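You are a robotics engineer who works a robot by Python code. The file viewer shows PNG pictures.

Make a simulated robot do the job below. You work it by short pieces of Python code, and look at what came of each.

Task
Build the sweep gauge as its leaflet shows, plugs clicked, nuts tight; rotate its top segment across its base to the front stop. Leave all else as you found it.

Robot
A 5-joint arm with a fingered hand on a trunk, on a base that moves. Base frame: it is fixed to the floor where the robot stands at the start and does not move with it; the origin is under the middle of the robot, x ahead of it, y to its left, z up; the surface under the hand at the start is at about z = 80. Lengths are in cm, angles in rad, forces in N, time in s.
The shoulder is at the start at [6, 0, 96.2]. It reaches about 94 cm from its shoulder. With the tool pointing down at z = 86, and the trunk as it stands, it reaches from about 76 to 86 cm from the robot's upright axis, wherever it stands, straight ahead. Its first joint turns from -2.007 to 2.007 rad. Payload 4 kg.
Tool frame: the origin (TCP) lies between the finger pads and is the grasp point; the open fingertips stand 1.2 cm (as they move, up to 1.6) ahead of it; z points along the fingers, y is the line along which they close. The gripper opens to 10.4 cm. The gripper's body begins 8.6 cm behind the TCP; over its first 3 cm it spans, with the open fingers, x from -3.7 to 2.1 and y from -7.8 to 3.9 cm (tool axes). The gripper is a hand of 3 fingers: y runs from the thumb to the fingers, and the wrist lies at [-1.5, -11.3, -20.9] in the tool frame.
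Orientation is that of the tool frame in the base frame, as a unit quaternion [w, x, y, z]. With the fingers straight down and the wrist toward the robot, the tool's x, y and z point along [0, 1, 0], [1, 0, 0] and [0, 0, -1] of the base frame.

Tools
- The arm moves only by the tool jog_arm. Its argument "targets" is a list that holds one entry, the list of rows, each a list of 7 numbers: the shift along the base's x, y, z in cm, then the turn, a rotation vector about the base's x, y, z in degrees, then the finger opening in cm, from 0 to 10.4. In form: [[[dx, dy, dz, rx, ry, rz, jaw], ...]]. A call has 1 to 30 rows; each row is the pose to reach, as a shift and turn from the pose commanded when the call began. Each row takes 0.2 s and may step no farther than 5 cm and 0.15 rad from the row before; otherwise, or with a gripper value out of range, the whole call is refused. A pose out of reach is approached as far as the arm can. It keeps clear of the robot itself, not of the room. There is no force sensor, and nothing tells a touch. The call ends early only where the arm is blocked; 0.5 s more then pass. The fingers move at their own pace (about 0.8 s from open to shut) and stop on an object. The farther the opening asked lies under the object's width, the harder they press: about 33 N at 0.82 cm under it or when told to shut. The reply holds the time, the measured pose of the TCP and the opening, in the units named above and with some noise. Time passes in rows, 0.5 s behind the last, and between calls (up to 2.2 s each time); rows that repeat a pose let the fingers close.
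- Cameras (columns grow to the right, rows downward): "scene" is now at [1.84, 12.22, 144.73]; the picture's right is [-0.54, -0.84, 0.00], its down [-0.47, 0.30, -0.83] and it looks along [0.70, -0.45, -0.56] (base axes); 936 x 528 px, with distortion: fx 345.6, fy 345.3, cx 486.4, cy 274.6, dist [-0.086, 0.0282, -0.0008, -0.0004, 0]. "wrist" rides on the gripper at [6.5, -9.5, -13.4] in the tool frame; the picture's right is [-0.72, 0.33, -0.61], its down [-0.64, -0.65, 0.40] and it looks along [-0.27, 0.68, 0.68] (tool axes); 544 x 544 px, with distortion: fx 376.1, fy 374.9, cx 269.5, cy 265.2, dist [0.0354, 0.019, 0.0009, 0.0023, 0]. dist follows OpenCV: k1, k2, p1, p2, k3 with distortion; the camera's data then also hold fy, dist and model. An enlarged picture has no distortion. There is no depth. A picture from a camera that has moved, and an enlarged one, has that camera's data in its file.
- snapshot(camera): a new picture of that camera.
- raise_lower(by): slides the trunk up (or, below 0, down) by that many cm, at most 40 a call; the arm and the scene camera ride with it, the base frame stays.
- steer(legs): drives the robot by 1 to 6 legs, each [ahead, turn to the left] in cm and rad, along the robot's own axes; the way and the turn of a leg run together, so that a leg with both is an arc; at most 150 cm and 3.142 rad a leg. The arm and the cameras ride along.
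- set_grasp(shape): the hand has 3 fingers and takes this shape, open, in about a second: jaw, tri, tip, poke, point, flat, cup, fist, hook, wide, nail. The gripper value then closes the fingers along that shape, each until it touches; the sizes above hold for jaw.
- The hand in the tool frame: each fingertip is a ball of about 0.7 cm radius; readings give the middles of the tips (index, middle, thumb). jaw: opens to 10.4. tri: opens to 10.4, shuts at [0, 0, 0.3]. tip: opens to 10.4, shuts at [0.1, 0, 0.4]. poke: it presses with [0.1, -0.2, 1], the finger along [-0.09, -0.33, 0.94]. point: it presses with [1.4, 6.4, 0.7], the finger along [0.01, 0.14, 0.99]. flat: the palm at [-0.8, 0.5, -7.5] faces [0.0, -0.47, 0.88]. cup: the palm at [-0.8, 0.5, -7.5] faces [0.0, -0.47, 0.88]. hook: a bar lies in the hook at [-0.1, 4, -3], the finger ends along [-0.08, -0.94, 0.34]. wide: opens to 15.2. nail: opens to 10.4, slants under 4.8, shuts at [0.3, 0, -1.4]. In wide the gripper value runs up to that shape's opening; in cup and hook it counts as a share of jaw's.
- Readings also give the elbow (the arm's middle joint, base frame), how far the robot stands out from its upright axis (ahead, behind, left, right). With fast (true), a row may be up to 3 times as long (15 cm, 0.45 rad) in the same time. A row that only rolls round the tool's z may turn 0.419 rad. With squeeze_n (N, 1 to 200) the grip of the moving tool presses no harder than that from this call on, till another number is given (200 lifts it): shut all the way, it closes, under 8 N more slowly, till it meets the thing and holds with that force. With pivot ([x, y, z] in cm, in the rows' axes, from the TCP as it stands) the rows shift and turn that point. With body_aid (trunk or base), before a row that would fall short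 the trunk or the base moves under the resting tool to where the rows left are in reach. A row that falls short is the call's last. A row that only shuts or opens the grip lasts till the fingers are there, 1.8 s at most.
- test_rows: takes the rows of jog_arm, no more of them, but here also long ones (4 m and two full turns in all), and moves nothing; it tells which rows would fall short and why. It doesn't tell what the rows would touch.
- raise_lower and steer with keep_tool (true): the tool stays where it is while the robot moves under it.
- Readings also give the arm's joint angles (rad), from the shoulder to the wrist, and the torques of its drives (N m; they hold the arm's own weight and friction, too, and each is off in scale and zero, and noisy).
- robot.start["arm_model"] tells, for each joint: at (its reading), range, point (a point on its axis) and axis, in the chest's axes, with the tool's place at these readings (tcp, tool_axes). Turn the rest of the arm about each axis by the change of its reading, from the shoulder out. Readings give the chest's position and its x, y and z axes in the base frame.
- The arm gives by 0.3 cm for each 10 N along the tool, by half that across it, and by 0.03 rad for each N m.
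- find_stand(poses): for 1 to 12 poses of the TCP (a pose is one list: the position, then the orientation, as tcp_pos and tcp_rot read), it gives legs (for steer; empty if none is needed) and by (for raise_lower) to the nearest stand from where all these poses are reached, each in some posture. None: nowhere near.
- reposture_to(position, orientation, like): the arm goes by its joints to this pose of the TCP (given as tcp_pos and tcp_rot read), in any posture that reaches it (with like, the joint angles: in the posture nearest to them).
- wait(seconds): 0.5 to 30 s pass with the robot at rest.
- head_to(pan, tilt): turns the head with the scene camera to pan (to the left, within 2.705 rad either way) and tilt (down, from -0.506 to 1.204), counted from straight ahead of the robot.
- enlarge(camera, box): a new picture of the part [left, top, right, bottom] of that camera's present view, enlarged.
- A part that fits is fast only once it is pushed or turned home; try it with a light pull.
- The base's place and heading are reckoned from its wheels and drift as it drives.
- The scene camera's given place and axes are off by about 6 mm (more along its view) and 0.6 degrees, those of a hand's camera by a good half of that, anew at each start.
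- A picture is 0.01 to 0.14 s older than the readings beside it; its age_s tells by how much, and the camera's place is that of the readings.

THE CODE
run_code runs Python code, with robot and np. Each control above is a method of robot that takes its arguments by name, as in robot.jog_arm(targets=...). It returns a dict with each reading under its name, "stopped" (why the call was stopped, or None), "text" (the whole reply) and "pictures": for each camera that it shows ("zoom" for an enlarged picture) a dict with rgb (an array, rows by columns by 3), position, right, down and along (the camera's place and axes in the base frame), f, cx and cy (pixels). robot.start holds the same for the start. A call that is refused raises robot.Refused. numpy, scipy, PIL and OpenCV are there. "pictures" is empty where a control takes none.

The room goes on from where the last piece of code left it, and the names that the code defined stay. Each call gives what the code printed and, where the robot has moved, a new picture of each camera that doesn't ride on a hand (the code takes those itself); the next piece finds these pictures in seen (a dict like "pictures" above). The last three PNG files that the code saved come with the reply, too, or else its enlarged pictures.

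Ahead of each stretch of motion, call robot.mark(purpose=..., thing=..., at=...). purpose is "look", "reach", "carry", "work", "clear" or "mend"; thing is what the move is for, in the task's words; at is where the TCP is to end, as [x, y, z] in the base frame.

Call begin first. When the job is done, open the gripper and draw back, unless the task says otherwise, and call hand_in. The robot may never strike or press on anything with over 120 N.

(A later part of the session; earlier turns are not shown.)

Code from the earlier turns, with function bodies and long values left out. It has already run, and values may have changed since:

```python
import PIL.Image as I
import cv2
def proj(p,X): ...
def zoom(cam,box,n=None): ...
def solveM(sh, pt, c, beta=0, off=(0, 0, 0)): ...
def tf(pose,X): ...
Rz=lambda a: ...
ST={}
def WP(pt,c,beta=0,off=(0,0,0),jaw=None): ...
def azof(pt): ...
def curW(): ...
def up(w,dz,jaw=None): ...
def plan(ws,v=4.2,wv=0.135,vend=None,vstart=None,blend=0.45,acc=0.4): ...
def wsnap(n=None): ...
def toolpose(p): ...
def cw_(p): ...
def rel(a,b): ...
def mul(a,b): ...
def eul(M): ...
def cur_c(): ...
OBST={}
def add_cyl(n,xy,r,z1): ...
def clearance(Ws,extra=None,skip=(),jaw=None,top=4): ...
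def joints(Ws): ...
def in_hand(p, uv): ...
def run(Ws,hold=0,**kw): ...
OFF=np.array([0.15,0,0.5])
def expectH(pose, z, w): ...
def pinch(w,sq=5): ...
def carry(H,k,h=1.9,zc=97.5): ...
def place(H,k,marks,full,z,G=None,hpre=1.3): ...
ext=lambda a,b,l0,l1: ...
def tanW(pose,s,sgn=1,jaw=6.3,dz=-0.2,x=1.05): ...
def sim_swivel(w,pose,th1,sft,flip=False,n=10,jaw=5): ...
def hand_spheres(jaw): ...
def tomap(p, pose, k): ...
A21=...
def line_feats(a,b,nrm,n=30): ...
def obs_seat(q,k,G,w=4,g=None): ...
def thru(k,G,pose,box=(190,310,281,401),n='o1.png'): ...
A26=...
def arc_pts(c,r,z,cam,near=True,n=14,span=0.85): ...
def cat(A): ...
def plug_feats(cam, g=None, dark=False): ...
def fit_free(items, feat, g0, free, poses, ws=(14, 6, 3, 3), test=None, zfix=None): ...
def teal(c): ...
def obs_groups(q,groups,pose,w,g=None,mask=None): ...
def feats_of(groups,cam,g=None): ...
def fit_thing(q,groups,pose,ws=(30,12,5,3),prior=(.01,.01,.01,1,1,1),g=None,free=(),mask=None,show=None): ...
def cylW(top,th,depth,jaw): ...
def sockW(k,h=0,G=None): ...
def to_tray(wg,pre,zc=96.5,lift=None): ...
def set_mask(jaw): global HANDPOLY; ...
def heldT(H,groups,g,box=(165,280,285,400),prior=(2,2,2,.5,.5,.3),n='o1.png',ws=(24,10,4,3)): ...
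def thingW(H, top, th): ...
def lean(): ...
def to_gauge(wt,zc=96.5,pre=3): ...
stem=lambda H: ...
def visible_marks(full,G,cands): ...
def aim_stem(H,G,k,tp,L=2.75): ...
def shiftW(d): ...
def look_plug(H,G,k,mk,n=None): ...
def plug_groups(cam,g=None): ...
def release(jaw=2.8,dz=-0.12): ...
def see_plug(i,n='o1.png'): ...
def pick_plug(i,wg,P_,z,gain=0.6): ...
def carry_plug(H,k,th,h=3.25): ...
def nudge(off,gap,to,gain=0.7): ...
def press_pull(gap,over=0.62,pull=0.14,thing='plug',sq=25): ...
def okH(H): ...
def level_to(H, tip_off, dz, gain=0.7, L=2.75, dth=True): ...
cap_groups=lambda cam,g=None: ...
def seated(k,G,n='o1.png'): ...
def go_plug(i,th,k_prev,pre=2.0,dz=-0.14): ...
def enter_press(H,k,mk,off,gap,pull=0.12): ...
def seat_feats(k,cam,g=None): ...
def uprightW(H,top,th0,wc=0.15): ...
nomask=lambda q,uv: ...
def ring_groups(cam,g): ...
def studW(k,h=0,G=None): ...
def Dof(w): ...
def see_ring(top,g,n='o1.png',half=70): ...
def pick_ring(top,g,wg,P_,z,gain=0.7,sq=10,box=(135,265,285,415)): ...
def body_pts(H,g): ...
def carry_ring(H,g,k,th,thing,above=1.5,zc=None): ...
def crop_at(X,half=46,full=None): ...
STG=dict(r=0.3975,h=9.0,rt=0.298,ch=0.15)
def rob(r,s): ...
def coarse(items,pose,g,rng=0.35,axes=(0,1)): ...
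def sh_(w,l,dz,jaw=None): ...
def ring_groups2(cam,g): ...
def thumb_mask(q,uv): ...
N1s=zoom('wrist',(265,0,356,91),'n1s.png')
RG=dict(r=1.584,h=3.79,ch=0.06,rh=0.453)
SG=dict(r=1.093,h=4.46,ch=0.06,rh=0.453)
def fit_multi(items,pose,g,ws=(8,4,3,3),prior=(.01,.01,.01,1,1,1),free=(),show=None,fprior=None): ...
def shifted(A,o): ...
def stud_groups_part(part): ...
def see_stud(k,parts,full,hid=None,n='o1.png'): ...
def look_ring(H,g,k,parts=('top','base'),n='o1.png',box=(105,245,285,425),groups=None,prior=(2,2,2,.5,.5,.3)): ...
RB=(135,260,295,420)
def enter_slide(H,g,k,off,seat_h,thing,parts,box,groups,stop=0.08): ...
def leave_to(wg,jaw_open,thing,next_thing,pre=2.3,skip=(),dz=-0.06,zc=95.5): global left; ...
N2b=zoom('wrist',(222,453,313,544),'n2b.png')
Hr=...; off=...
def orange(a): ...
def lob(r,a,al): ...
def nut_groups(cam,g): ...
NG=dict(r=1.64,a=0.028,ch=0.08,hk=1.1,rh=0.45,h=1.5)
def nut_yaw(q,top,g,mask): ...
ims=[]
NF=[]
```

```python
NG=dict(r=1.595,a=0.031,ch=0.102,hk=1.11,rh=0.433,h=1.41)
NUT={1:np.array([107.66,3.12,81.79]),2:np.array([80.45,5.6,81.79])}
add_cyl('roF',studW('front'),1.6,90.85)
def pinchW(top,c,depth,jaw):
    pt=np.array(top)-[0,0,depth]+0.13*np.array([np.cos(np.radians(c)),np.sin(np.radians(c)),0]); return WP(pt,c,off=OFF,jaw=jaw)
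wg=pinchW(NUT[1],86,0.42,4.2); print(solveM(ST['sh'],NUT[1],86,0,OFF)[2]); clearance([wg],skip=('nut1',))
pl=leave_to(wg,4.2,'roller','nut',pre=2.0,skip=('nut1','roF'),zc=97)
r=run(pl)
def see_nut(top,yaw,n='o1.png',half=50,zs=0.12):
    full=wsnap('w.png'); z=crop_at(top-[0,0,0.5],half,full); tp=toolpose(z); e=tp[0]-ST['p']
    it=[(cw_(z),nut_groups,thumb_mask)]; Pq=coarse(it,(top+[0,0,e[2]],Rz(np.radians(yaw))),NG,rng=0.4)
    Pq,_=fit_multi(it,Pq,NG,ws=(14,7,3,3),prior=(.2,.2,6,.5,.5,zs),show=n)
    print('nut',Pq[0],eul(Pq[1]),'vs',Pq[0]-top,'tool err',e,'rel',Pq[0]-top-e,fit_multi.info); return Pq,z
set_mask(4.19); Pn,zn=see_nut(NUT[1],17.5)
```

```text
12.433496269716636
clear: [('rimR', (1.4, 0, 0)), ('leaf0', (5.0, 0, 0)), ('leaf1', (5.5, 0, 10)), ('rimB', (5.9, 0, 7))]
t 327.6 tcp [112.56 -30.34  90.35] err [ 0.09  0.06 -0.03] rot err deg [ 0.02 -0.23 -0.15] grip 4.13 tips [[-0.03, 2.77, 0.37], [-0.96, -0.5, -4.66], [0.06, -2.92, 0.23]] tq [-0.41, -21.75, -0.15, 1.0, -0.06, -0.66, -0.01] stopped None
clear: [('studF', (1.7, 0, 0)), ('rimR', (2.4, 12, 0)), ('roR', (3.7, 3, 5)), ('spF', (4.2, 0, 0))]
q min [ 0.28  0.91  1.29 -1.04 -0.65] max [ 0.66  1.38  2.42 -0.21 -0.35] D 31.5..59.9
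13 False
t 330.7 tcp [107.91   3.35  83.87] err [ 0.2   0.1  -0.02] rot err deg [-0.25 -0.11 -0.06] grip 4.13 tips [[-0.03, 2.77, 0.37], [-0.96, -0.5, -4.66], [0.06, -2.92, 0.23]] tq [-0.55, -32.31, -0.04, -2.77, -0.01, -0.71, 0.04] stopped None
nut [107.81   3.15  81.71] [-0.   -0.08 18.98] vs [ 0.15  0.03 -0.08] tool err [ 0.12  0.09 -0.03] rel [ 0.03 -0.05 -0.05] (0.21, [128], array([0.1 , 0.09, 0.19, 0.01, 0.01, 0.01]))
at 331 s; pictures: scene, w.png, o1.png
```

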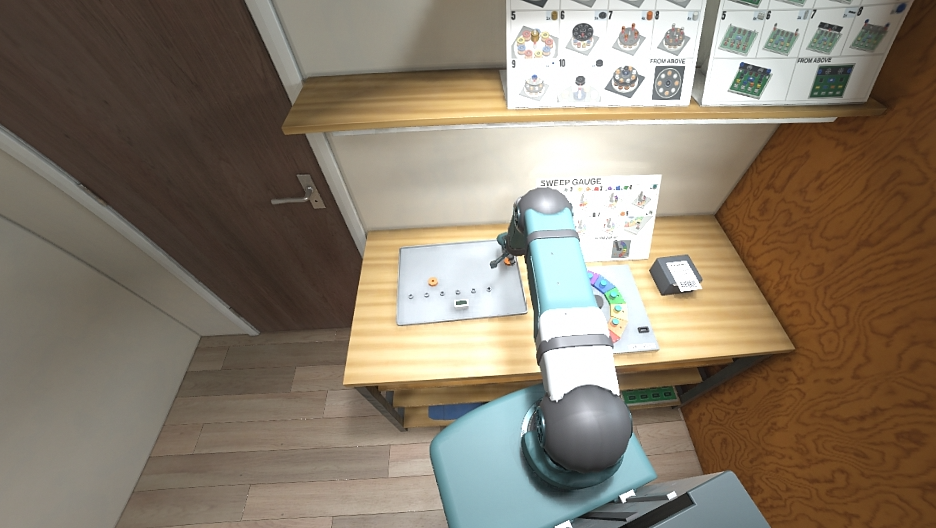

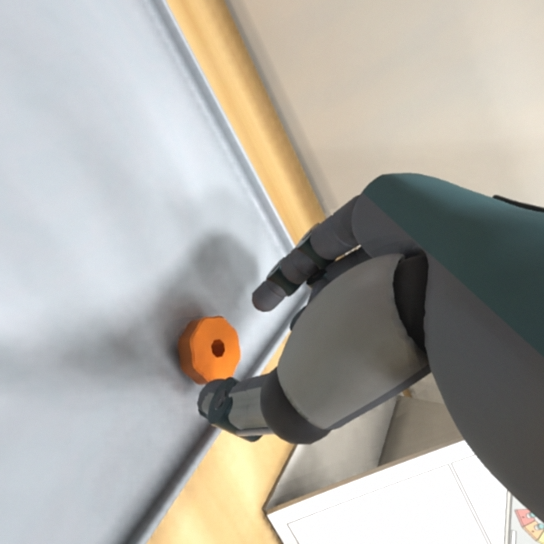

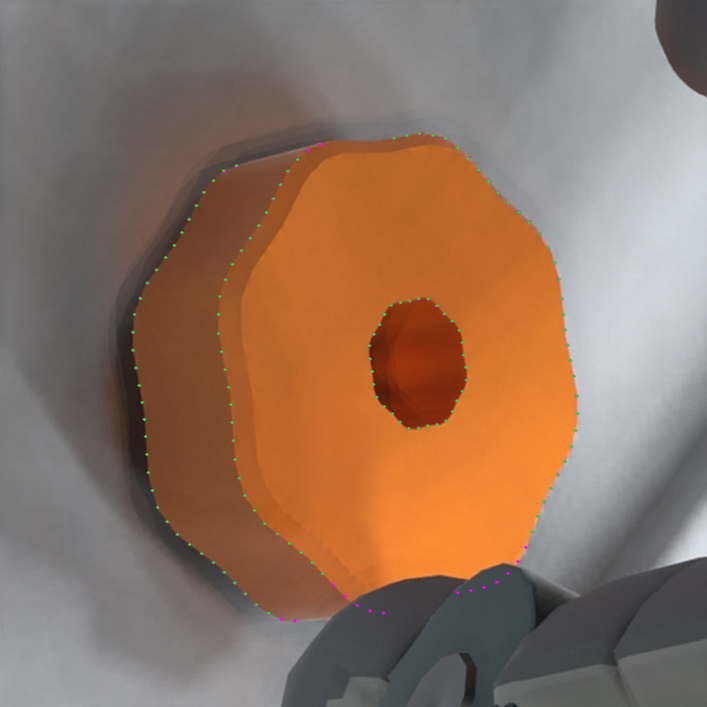

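```python
d=Pn[0]-NUT[1]-(toolpose(zn)[0]-ST['p']); w=up(wg,-0.12); w[:2]+=0.7*d[:2]
He=expectH(Pn,zn,w); pinch(w,sq=6); set_mask(3.0)
NB=(180,275,300,395)
def held_nut(H,n='o1.png',prior=(3,3,4,.5,.5,.3)):
    z=zoom('wrist',NB); tp=toolpose(z); it=[(cw_(z),nut_groups,thumb_mask)]; Pq,_=fit_multi(it,mul(tp,H),NG,ws=(20,10,5,3,3),prior=prior,show=n); H=rel(tp,Pq)
    print('nut',Pq[0],'axis',np.degrees(Pq[1][:2,2]),'yaw %.1f'%eul(Pq[1])[2],'in tool',H[0],fit_multi.info); return H,Pq,z
Hn,Pq,z=held_nut(He)
```

```text
t 332.9 tcp [107.85   3.07  81.67] err [ 0.12 -0.14 -0.1 ] rot err deg [-0.14 -0.11 -0.02] grip 2.57 tips [[0.06, 1.83, 0.4], [-0.87, -0.38, -5.16], [0.0, -2.1, 0.3]] tq [-0.2, -31.54, -0.14, -3.16, -0.05, -0.62, 0.01] stopped None
nut [107.8    3.12  81.64] axis [0.07 0.45] yaw 19.1 in tool [ 0.01 -0.12 -0.06] (0.2, [98], array([0.15, 0.12, 0.28, 0.01, 0.01, 0.01]))
at 333 s; pictures: scene, o1.png
```

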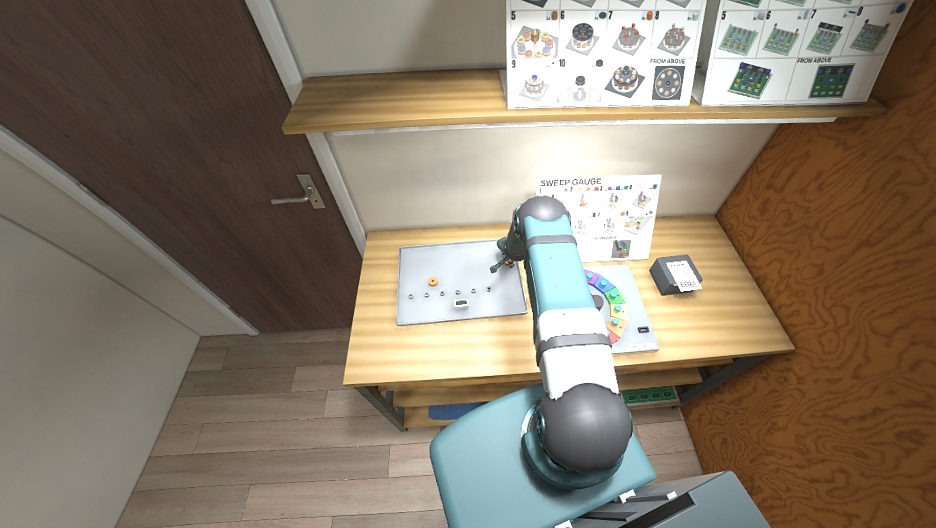

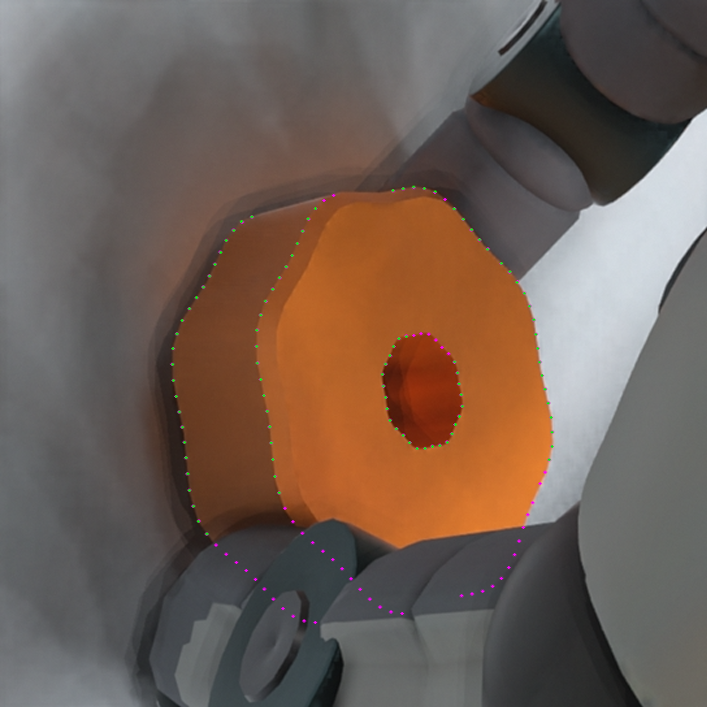

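```python
OBST.pop('nut1',None)
wt_=uprightW(Hn,studW('rear',9.0+1.8+NG['h']),12.4)
pl=carry_ring(Hn,NG,'rear',12.4,'nut',above=1.8,zc=wt_[2]+1.5)
r=run(pl); full=wsnap('w.png'); Hn,S1,off=look_ring(Hn,NG,'rear',parts=('top','roller'),box=NB,groups=nut_groups)
```

```text
dc,beta [ 0.08 -0.28] res [ 0.   -0.    0.01]
dc,beta [ 0.08 -0.28] res [ 0.   -0.    0.01]
clear: [('studR', (2.2, 8, 22)), ('roR', (2.6, 8, 22)), ('top', (3.5, 8, 17)), ('leaf1', (4.5, 1, 6))]
q min [ 0.29  0.89  1.29 -0.48 -0.35] max [ 0.53  1.39  2.02 -0.2  -0.35] D 43.4..60.0
11 False
t 335.6 tcp [115.03 -14.67  94.92] err [ 0.28 -0.    0.16] rot err deg [-0.19 -0.3   0.02] grip 2.6 tips [[0.04, 1.88, 0.4], [-0.94, -0.3, -5.86], [0.0, -2.1, 0.3]] tq [-0.11, -24.53, 0.0, -1.8, -0.01, -0.72, -0.07] stopped None
thing [114.74 -14.6   94.95] axis [-0.19  0.09] in tool [ 0.01 -0.09 -0.07] (0.14, [104], array([0.16, 0.12, 0.28, 0.01, 0.01, 0.01]))
stud [114.61 -14.64  82.56] [-0.07 -0.01] (0.25, [28, 59]) sd [0.01 0.01 0.01] {'rx': np.float64(0.023), 'ry': np.float64(0.061)}
bottom - stud top [0.14 0.04 1.98]
at 336 s; pictures: scene, w.png, o2.png, o1.png
```

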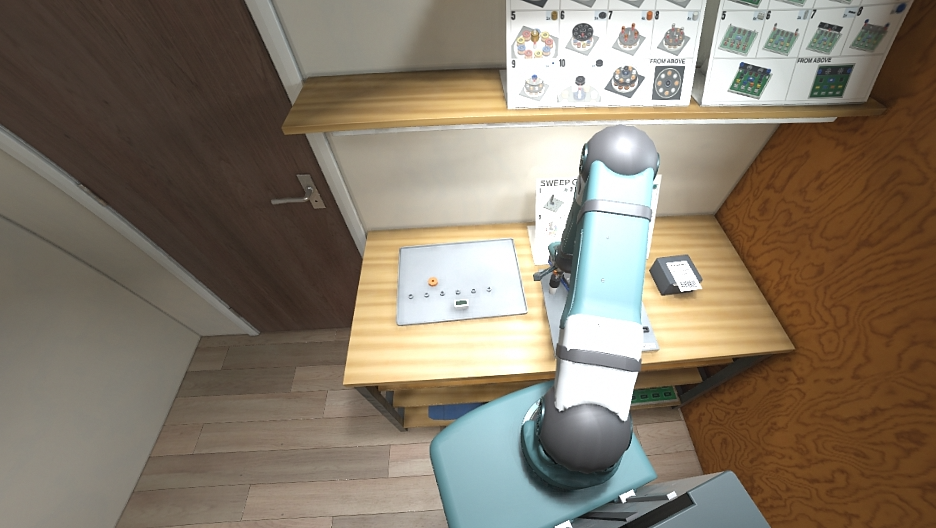

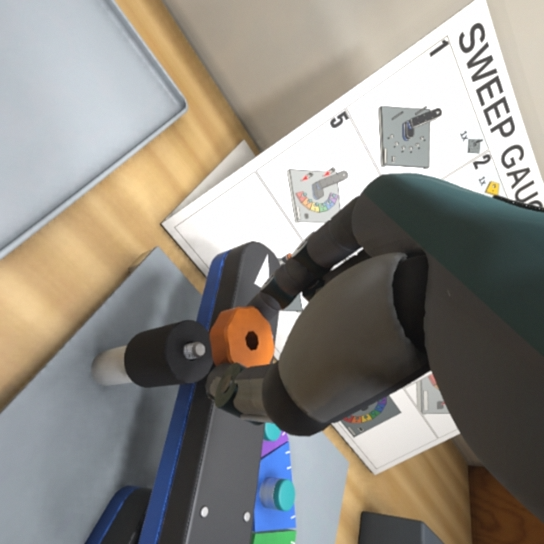

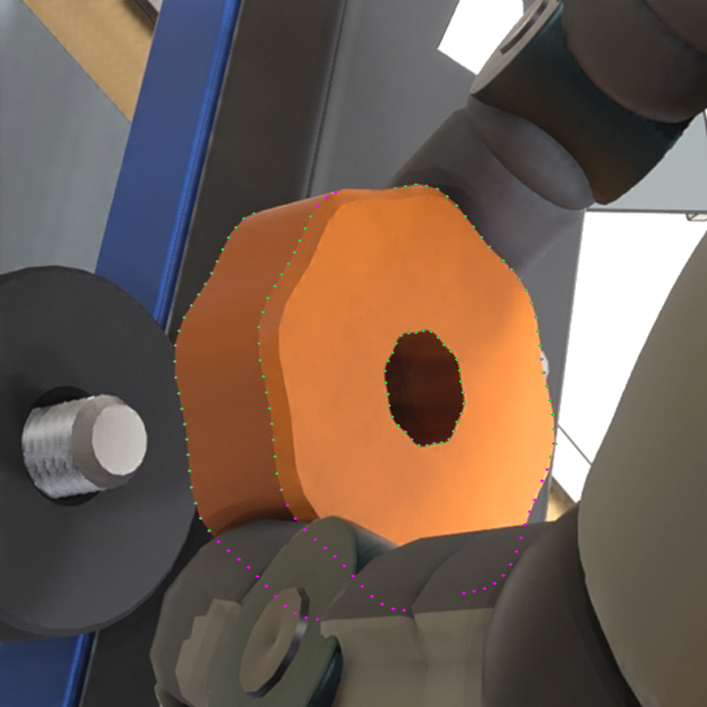

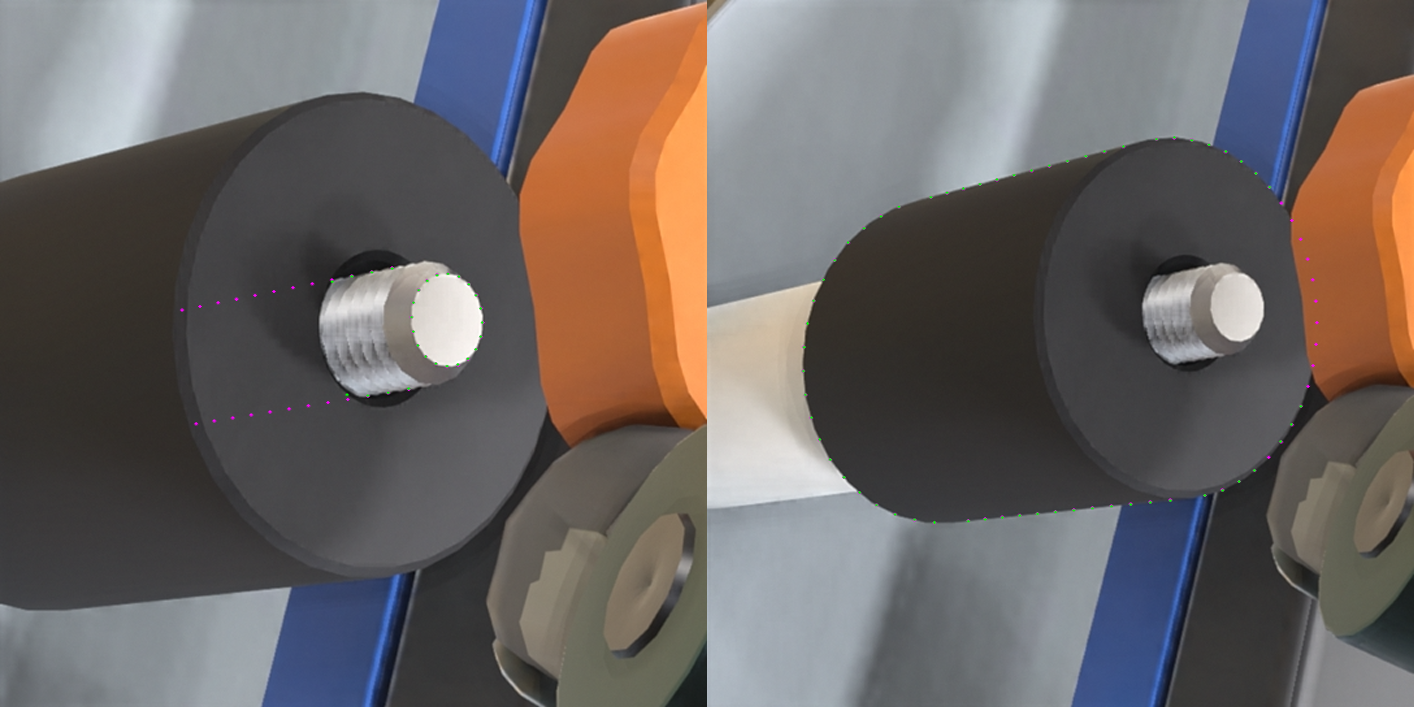

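```python
STG.update(rx=0.02,ry=0.048)
w=curW(); a=w.copy(); a[:2]-=0.8*off[:2]; dz=off[2]-0.25
run([up(a,-0.3*dz),up(a,-0.75*dz),up(a,-dz)])
Hn,S1,off=look_ring(Hn,NG,'rear',parts=('roller',),box=NB,groups=nut_groups)
```

```text
t 336.7 tcp [114.82 -14.69  93.24] err [0.19 0.01 0.21] rot err deg [-0.07 -0.19  0.08] grip 2.6 tips [[0.04, 1.88, 0.4], [-0.94, -0.3, -5.86], [0.0, -2.1, 0.3]] tq [0.02, -25.89, -0.15, -1.86, -0.01, -0.73, -0.02] stopped None
thing [114.6  -14.65  93.08] axis [-0.16  0.18] in tool [ 0.01 -0.1  -0.08] (0.15, [101], array([0.16, 0.12, 0.29, 0.01, 0.01, 0.01]))
stud [114.58 -14.66  82.53] [-0.01 -0.  ] (0.12, [43]) sd [0.03 0.03 0.02] {'rx': np.float64(0.02), 'ry': np.float64(0.048)}
bottom - stud top [0.02 0.01 0.14]
at 337 s; pictures: scene, o2.png, o1.png
```

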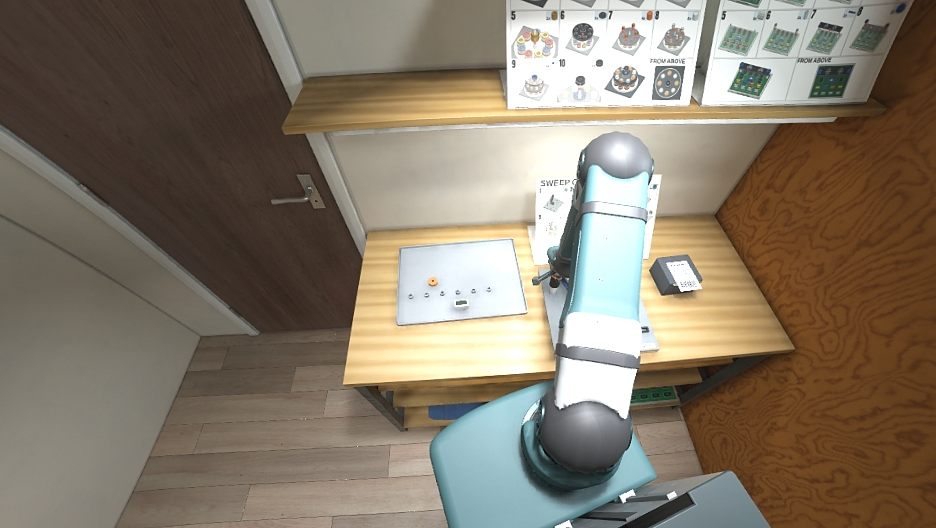

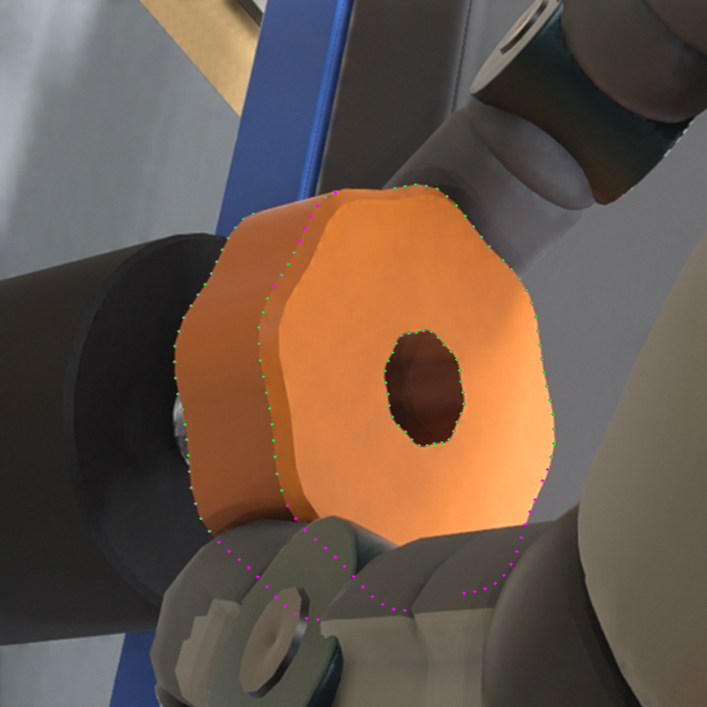

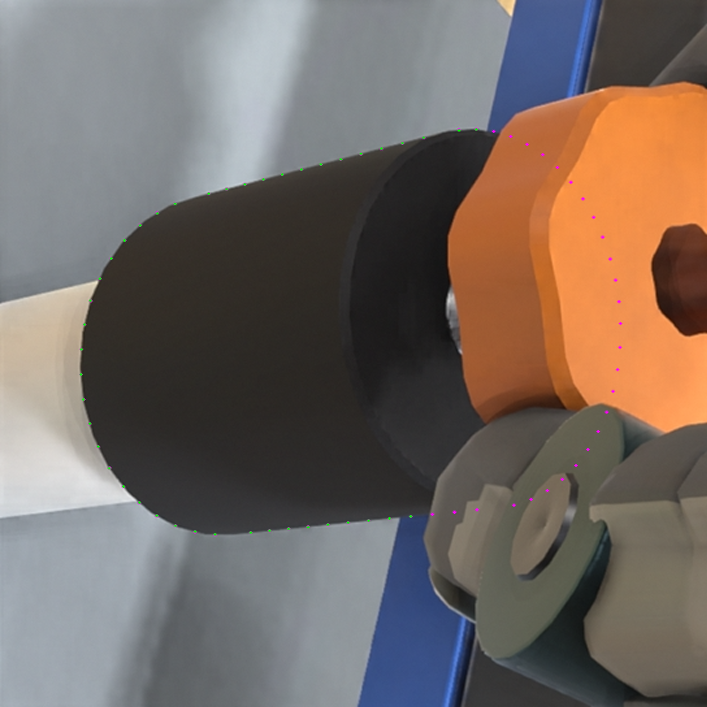

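```python
robot.mark(purpose='carry',thing='nut',at=[float(x) for x in ST['p']-[0,0,0.45]])
nudge(off,off[2],-0.31,1.0)
Hn2,S1,off=look_ring(Hn,NG,'rear',parts=('roller',),box=NB,groups=nut_groups)
```

```text
t 337.4 tcp [114.79 -14.65  92.67] err [0.18 0.06 0.09] rot err deg [-0.08 -0.18  0.17] grip 2.6 tips [[0.04, 1.88, 0.4], [-0.94, -0.3, -5.86], [0.04, -2.09, 0.33]] tq [0.07, -25.7, -0.14, -0.52, -0.04, -0.42, -0.01] stopped None
thing [114.77 -14.64  92.64] axis [-0.05 -0.15] in tool [-0.06 -0.06 -0.1 ] (0.16, [100], array([0.16, 0.12, 0.28, 0.01, 0.01, 0.01]))
stud [114.7  -14.67  82.51] [ 0.01 -0.03] (0.08, [40]) sd [0.04 0.03 0.03] {'rx': np.float64(0.02), 'ry': np.float64(0.048)}
bottom - stud top [ 0.08  0.04 -0.28]
at 337 s; pictures: scene, o2.png, o1.png
```

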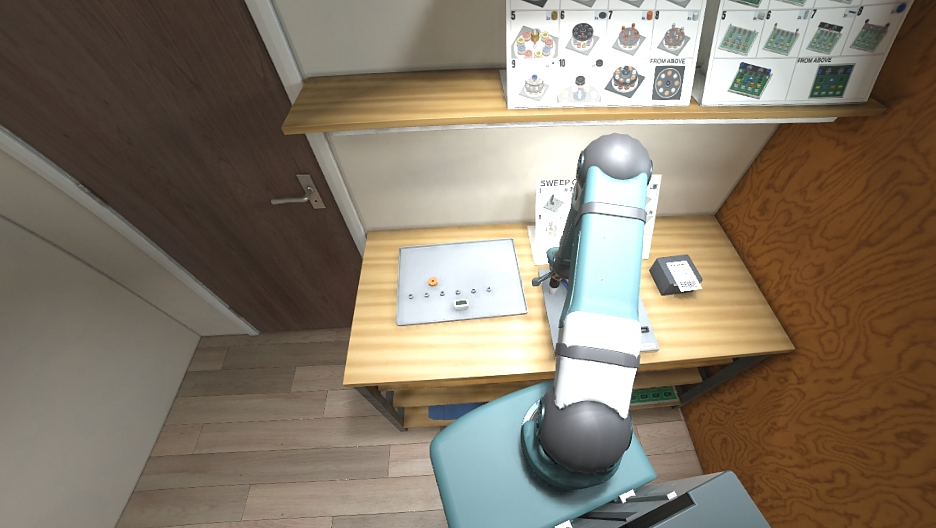

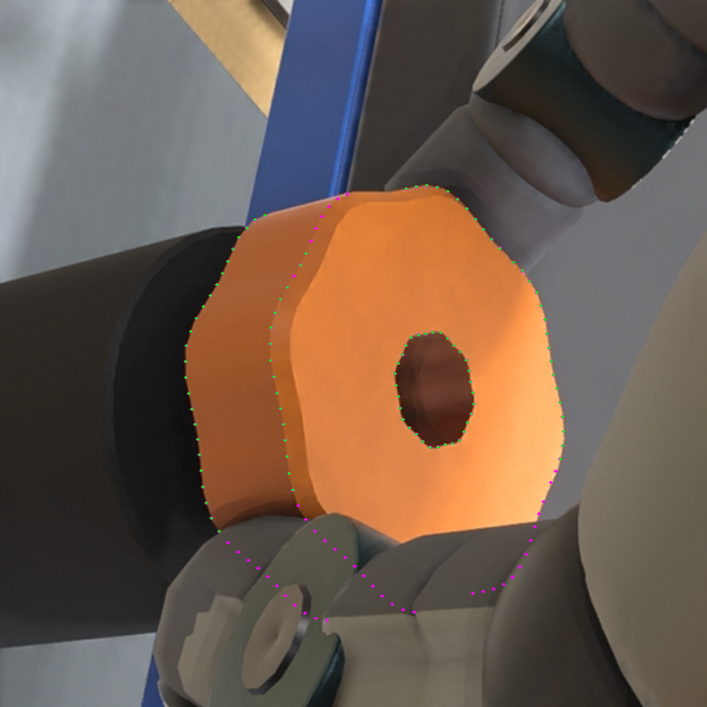

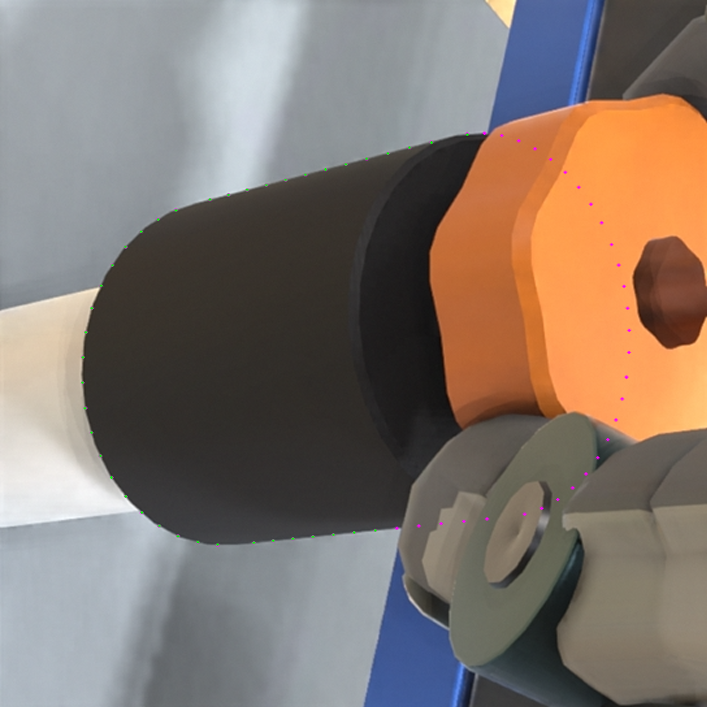

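```python
w=curW(); run([up(w,-0.2)])
Hn3,S1,off=look_ring(Hn2,NG,'rear',parts=('roller',),box=NB,groups=nut_groups)
```

```text
t 337.8 tcp [114.83 -14.63  92.54] err [0.22 0.08 0.16] rot err deg [ 0.03 -0.2   0.19] grip 2.63 tips [[0.04, 1.88, 0.4], [-0.94, -0.3, -5.86], [0.04, -2.09, 0.33]] tq [-0.74, -22.89, -0.02, -0.79, -0.06, -0.08, 0.05] stopped None
thing [114.71 -14.72  92.66] axis [-0.   -0.13] in tool [-0.08 -0.06 -0.16] (0.14, [100], array([0.16, 0.12, 0.28, 0.01, 0.01, 0.01]))
stud [114.63 -14.76  82.53] [-0.   -0.02] (0.08, [40]) sd [0.04 0.03 0.03] {'rx': np.float64(0.02), 'ry': np.float64(0.048)}
bottom - stud top [ 0.08  0.04 -0.28]
at 338 s; pictures: scene, o2.png, o1.png
```

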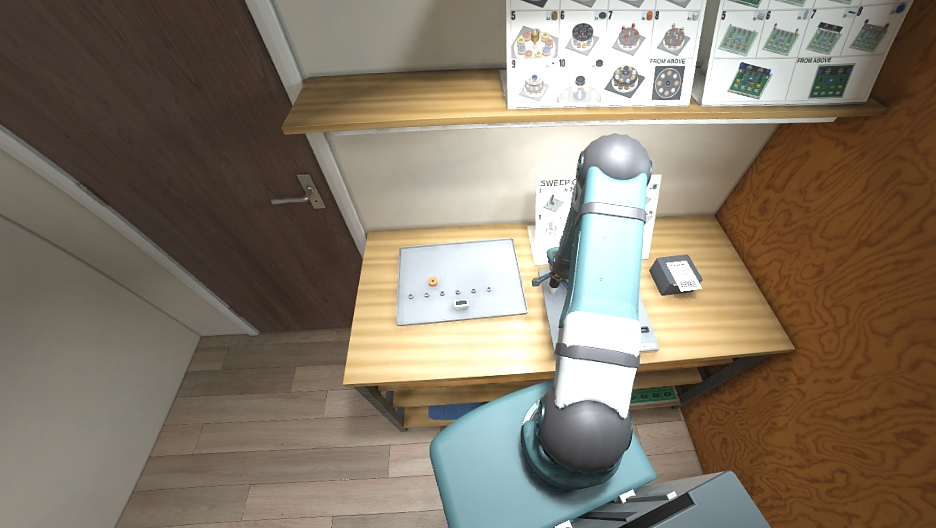

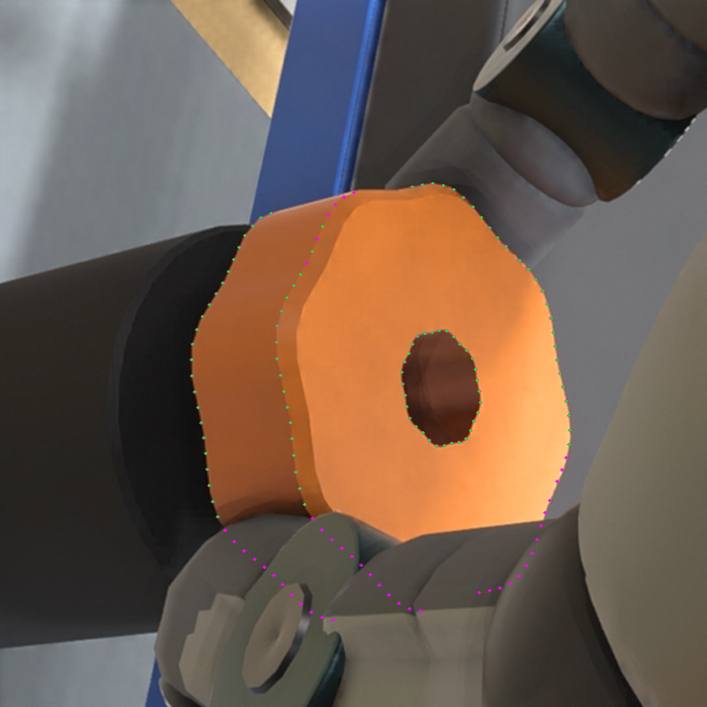

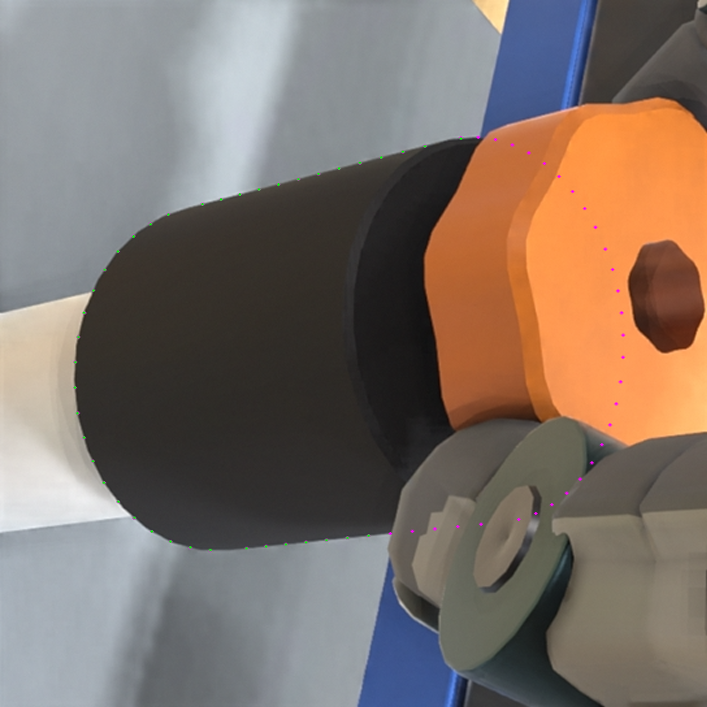

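```python
OFFN=np.array([0.12,-0.1,0.47])
def strokeW(pt0,pt1,c0,c1,n=10,jaw=None):
    return [WP(np.array(pt0)+(np.array(pt1)-pt0)*t,c0+(c1-c0)*t,off=OFFN,jaw=jaw) for t in np.linspace(0,1,n+1)[1:]]
piv=ST['p']+ST['M']@OFFN; c0=cur_c(); az=azof(piv); print(piv,c0,az)
robot.mark(purpose='work',thing='nut',at=[float(x) for x in ST['p']])
pl=plan(strokeW(piv,piv+[0,0,0.05],c0,c0-22,4),blend=0); print(len(pl))
run(pl,squeeze_n=6)
Hn,Pq,z=held_nut(Hn3,prior=(3,3,4,.5,.5,.3)) if False else (None,None,None)
def nut_on(k,yaw,ztop,n='o1.png',rng=22):
    full=wsnap(); top=studW(k,ztop); z=crop_at(top-[0,0,0.5],52,full); it=[(cw_(z),nut_groups,thumb_mask)]; best=None
    for y in yaw+np.arange(-rng,rng+1,11):
        Pq=coarse(it,(top,Rz(np.radians(y))),NG,rng=0.3); Pq,_=fit_multi(it,Pq,NG,ws=(14,7,3,3),prior=(2,2,6,.5,.5,.3)); sc=fit_multi.info[1][0]/(0.3+fit_multi.info[0])
        if best is None or sc>best[0]: best=(sc,Pq)
    Pq,_=fit_multi(it,best[1],NG,ws=(4,3),prior=(2,2,6,.5,.5,.3),show=n); inf=fit_multi.info; H=rel(toolpose(z),Pq)
    def hid(q,uv):
        a=np.linspace(0,2*np.pi,24); ring=np.c_[np.cos(a),np.sin(a),0*a]*1.72
        poly=cv2.convexHull(proj(q,tf(Pq,np.vstack([ring,ring-[0,0,1.15]]))).astype('f4'))
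        return in_hand(q,uv)|np.array([cv2.pointPolygonTest(poly,(float(a),float(b)),False)>=0 for a,b in uv])
    S=see_stud(k,('roller',),full,hid,'o2.png'); off=Pq[0]-tf(S,[[0,0,9.0+NG['h']]])[0]
    print('nut',Pq[0],'axis',np.degrees(Pq[1][:2,2]),'yaw %.1f'%(eul(Pq[1])[2]%45),'in tool',H[0],inf[:2],'| off',off,'gap %.2f'%(off[2]+0.75)); return H,Pq,off
print('yaw before',eul(ST['M']@np.eye(3))[2] if False else '')
Hn,Pq,off=nut_on('rear',19.1+(c0-86)-22,10.13)
```

```text
[114.56 -14.8   91.9 ] 72.02766514178184 56.25386726069058
5
t 339.2 tcp [114.88 -14.76  92.61] err [0.14 0.06 0.2 ] rot err deg [ 0.02 -0.26  0.2 ] grip 2.63 tips [[0.04, 1.88, 0.4], [-0.94, -0.3, -5.86], [0.0, -2.13, 0.25]] tq [0.76, -22.88, -0.09, -0.31, -0.02, 0.16, -0.02] stopped None
yaw before 
stud [114.68 -14.77  82.56] [ 0.02 -0.03] (0.1, [32]) sd [0.04 0.03 0.04] {'rx': np.float64(0.02), 'ry': np.float64(0.048)}
nut [114.73 -14.77  92.74] axis [ 0.03 -0.02] yaw 31.7 in tool [ 0.12 -0.03 -0.18] (0.16, [96]) | off [ 0.05  0.   -0.23] gap 0.52
at 339 s; pictures: scene, o1.png, o2.png
```

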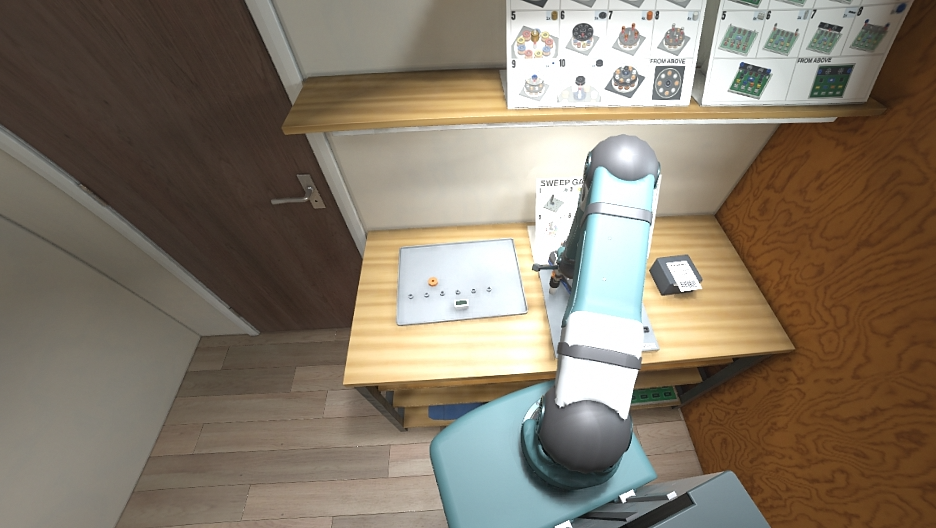

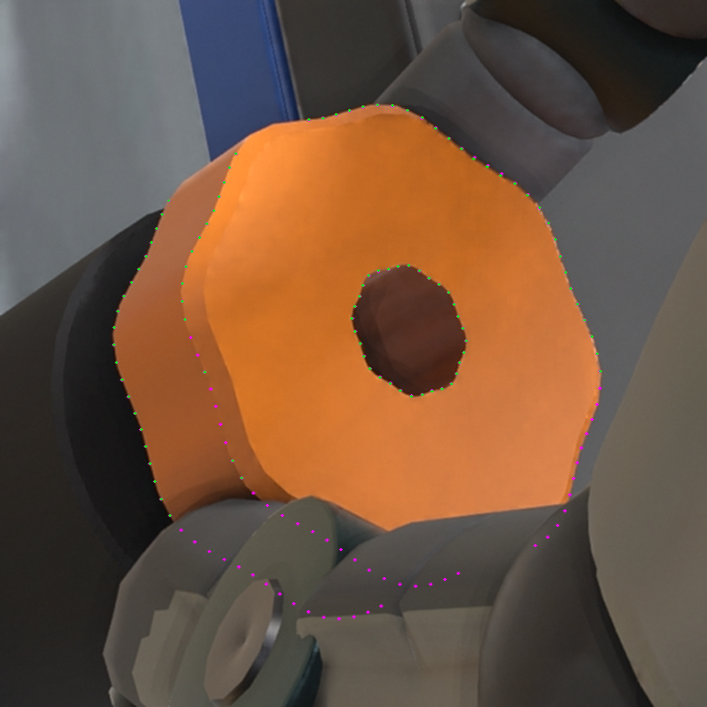

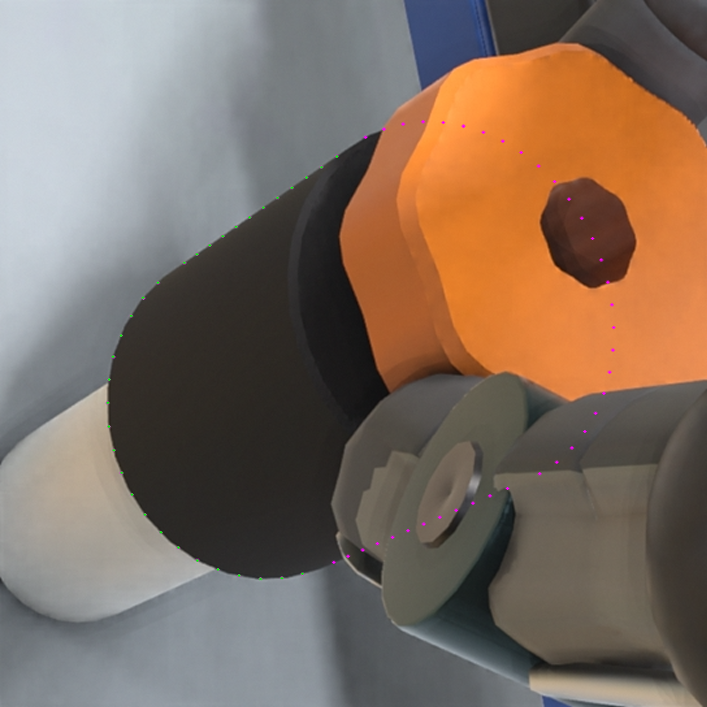

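```python
piv=ST['p']+ST['M']@OFFN; c0=cur_c()
ws=strokeW(piv+[0,0,0.08],piv+[0,0,0.1],c0,az-42,8); pl=plan(ws,blend=0,wv=0.145); print(len(pl)); clearance(pl,skip=('studR','roR','spR'),jaw=3.0); joints(pl)
run(pl,squeeze_n=6); full=wsnap('w.png')
Hn,Pq,off=nut_on('rear',31.7-(c0-(az-42)),10.13)
```

```text
8
clear: [('top', (1.2, 5, 5)), ('lower', (8.1, 0, 0)), ('studF', (8.5, 7, 13)), ('roF', (8.8, 7, 12))]
q min [ 0.57  0.99  1.98 -0.9   0.14] max [ 0.6   1.1   2.08 -0.48  0.87] D 41.7..44.4
t 341.2 tcp [114.93 -15.12  92.44] err [0.18 0.01 0.08] rot err deg [-0.1  -0.19 -0.06] grip 2.64 tips [[0.04, 1.88, 0.4], [-0.94, -0.3, -5.86], [0.11, -2.12, 0.31]] tq [0.14, -20.51, -0.15, 0.78, -0.01, 0.01, -0.11] stopped None
stud [114.78 -14.69  82.56] [-0.  0.] (0.08, [10]) sd [0.04 0.04 0.07] {'rx': np.float64(0.02), 'ry': np.float64(0.048)}
nut [114.81 -14.68  92.7 ] axis [-0.06 -0.11] yaw 41.9 in tool [ 0.6  -0.05 -0.06] (0.13, [62]) | off [ 0.04  0.01 -0.27] gap 0.48
at 341 s; pictures: scene, w.png, o1.png, o2.png
```

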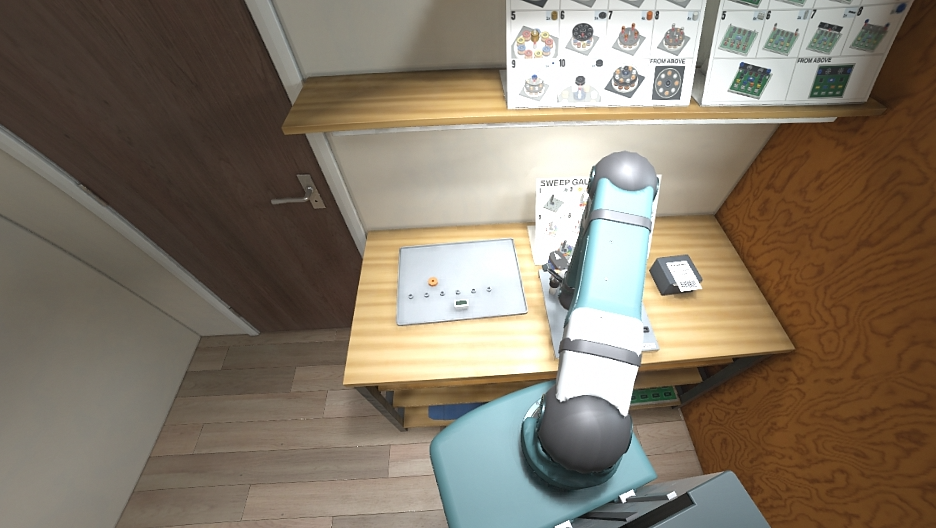

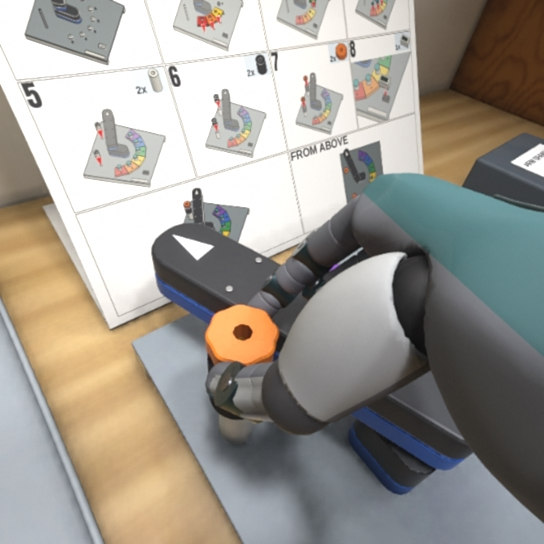

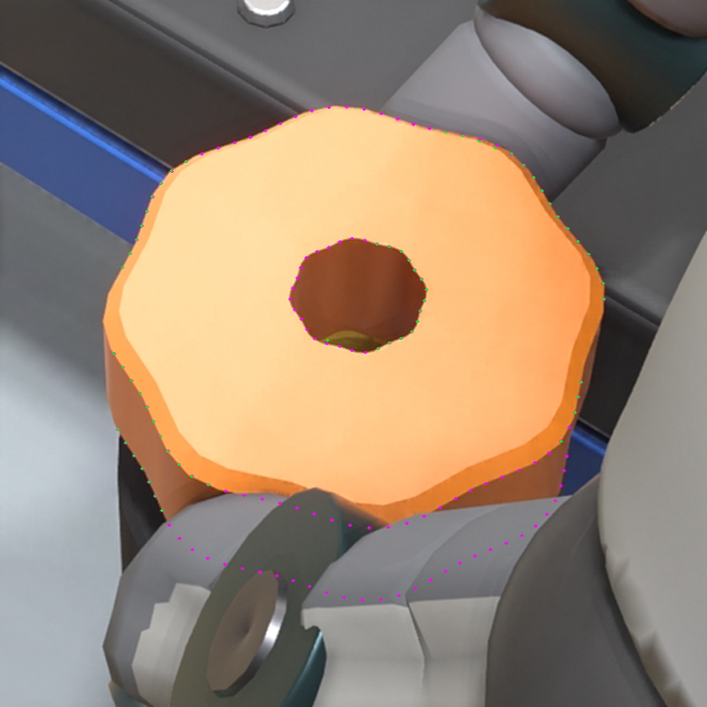

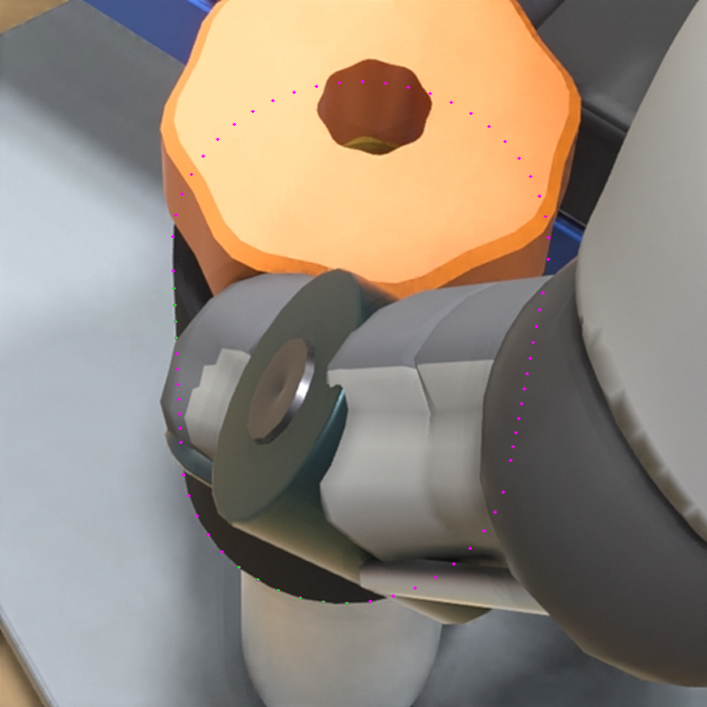

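```python
piv=ST['p']+ST['M']@OFFN; c0=cur_c(); print(piv)
def back_stroke(piv,c1,jaw=4.0,wv=0.147,dz=0.0):
    c0=cur_c(); w=curW(); a=w.copy(); a[5]=jaw
    keep=ST['jaw']; ST['jaw']=jaw
    pl=plan(strokeW(ST['p']+ST['M']@OFFN,piv+[0,0,dz],c0,c1,12,jaw=jaw),blend=0,wv=wv); ST['jaw']=keep
    return [a]+list(pl)
pl=back_stroke(piv,az+40,dz=0.08); print(len(pl)); clearance(pl,skip=('studR','roR','spR')); joints(pl)
run(pl); set_mask(4.0)
def orange(a): return a[0]>a[1]*1.12 and a[0]>a[2]*1.45 and a[0]>45 and a[0]-a[2]>30
Hn,Pq,off=nut_on('rear',41.9,10.15,rng=11)
```

```text
[114.56 -14.8   92.05]
16
clear: [('top', (1.1, 0, 5)), ('lower', (6.9, 15, 0)), ('studF', (8.5, 0, 13)), ('roF', (8.8, 0, 12))]
q min [ 0.49  0.99  1.97 -0.9  -0.88] max [ 0.6   1.1   2.08 -0.46  0.87] D 41.7..44.7
t 345.5 tcp [114.46 -14.74  92.59] err [ 0.08 -0.02  0.01] rot err deg [-0.34 -0.11  0.02] grip 4.0 tips [[-0.01, 2.71, 0.46], [-0.87, -0.35, -4.81], [0.08, -2.87, 0.3]] tq [-0.3, -24.79, -0.09, -1.16, -0.04, -0.71, 0.08] stopped None
stud [114.63 -14.7   82.53] [-0.01 -0.01] (0.15, [47]) sd [0.03 0.03 0.01] {'rx': np.float64(0.02), 'ry': np.float64(0.048)}
nut [114.71 -14.62  92.67] axis [-0.07 -0.07] yaw 41.9 in tool [-0.39 -0.06  0.11] (0.19, [109]) | off [ 0.09  0.08 -0.27] gap 0.48
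at 346 s; pictures: scene, o1.png, o2.png
```

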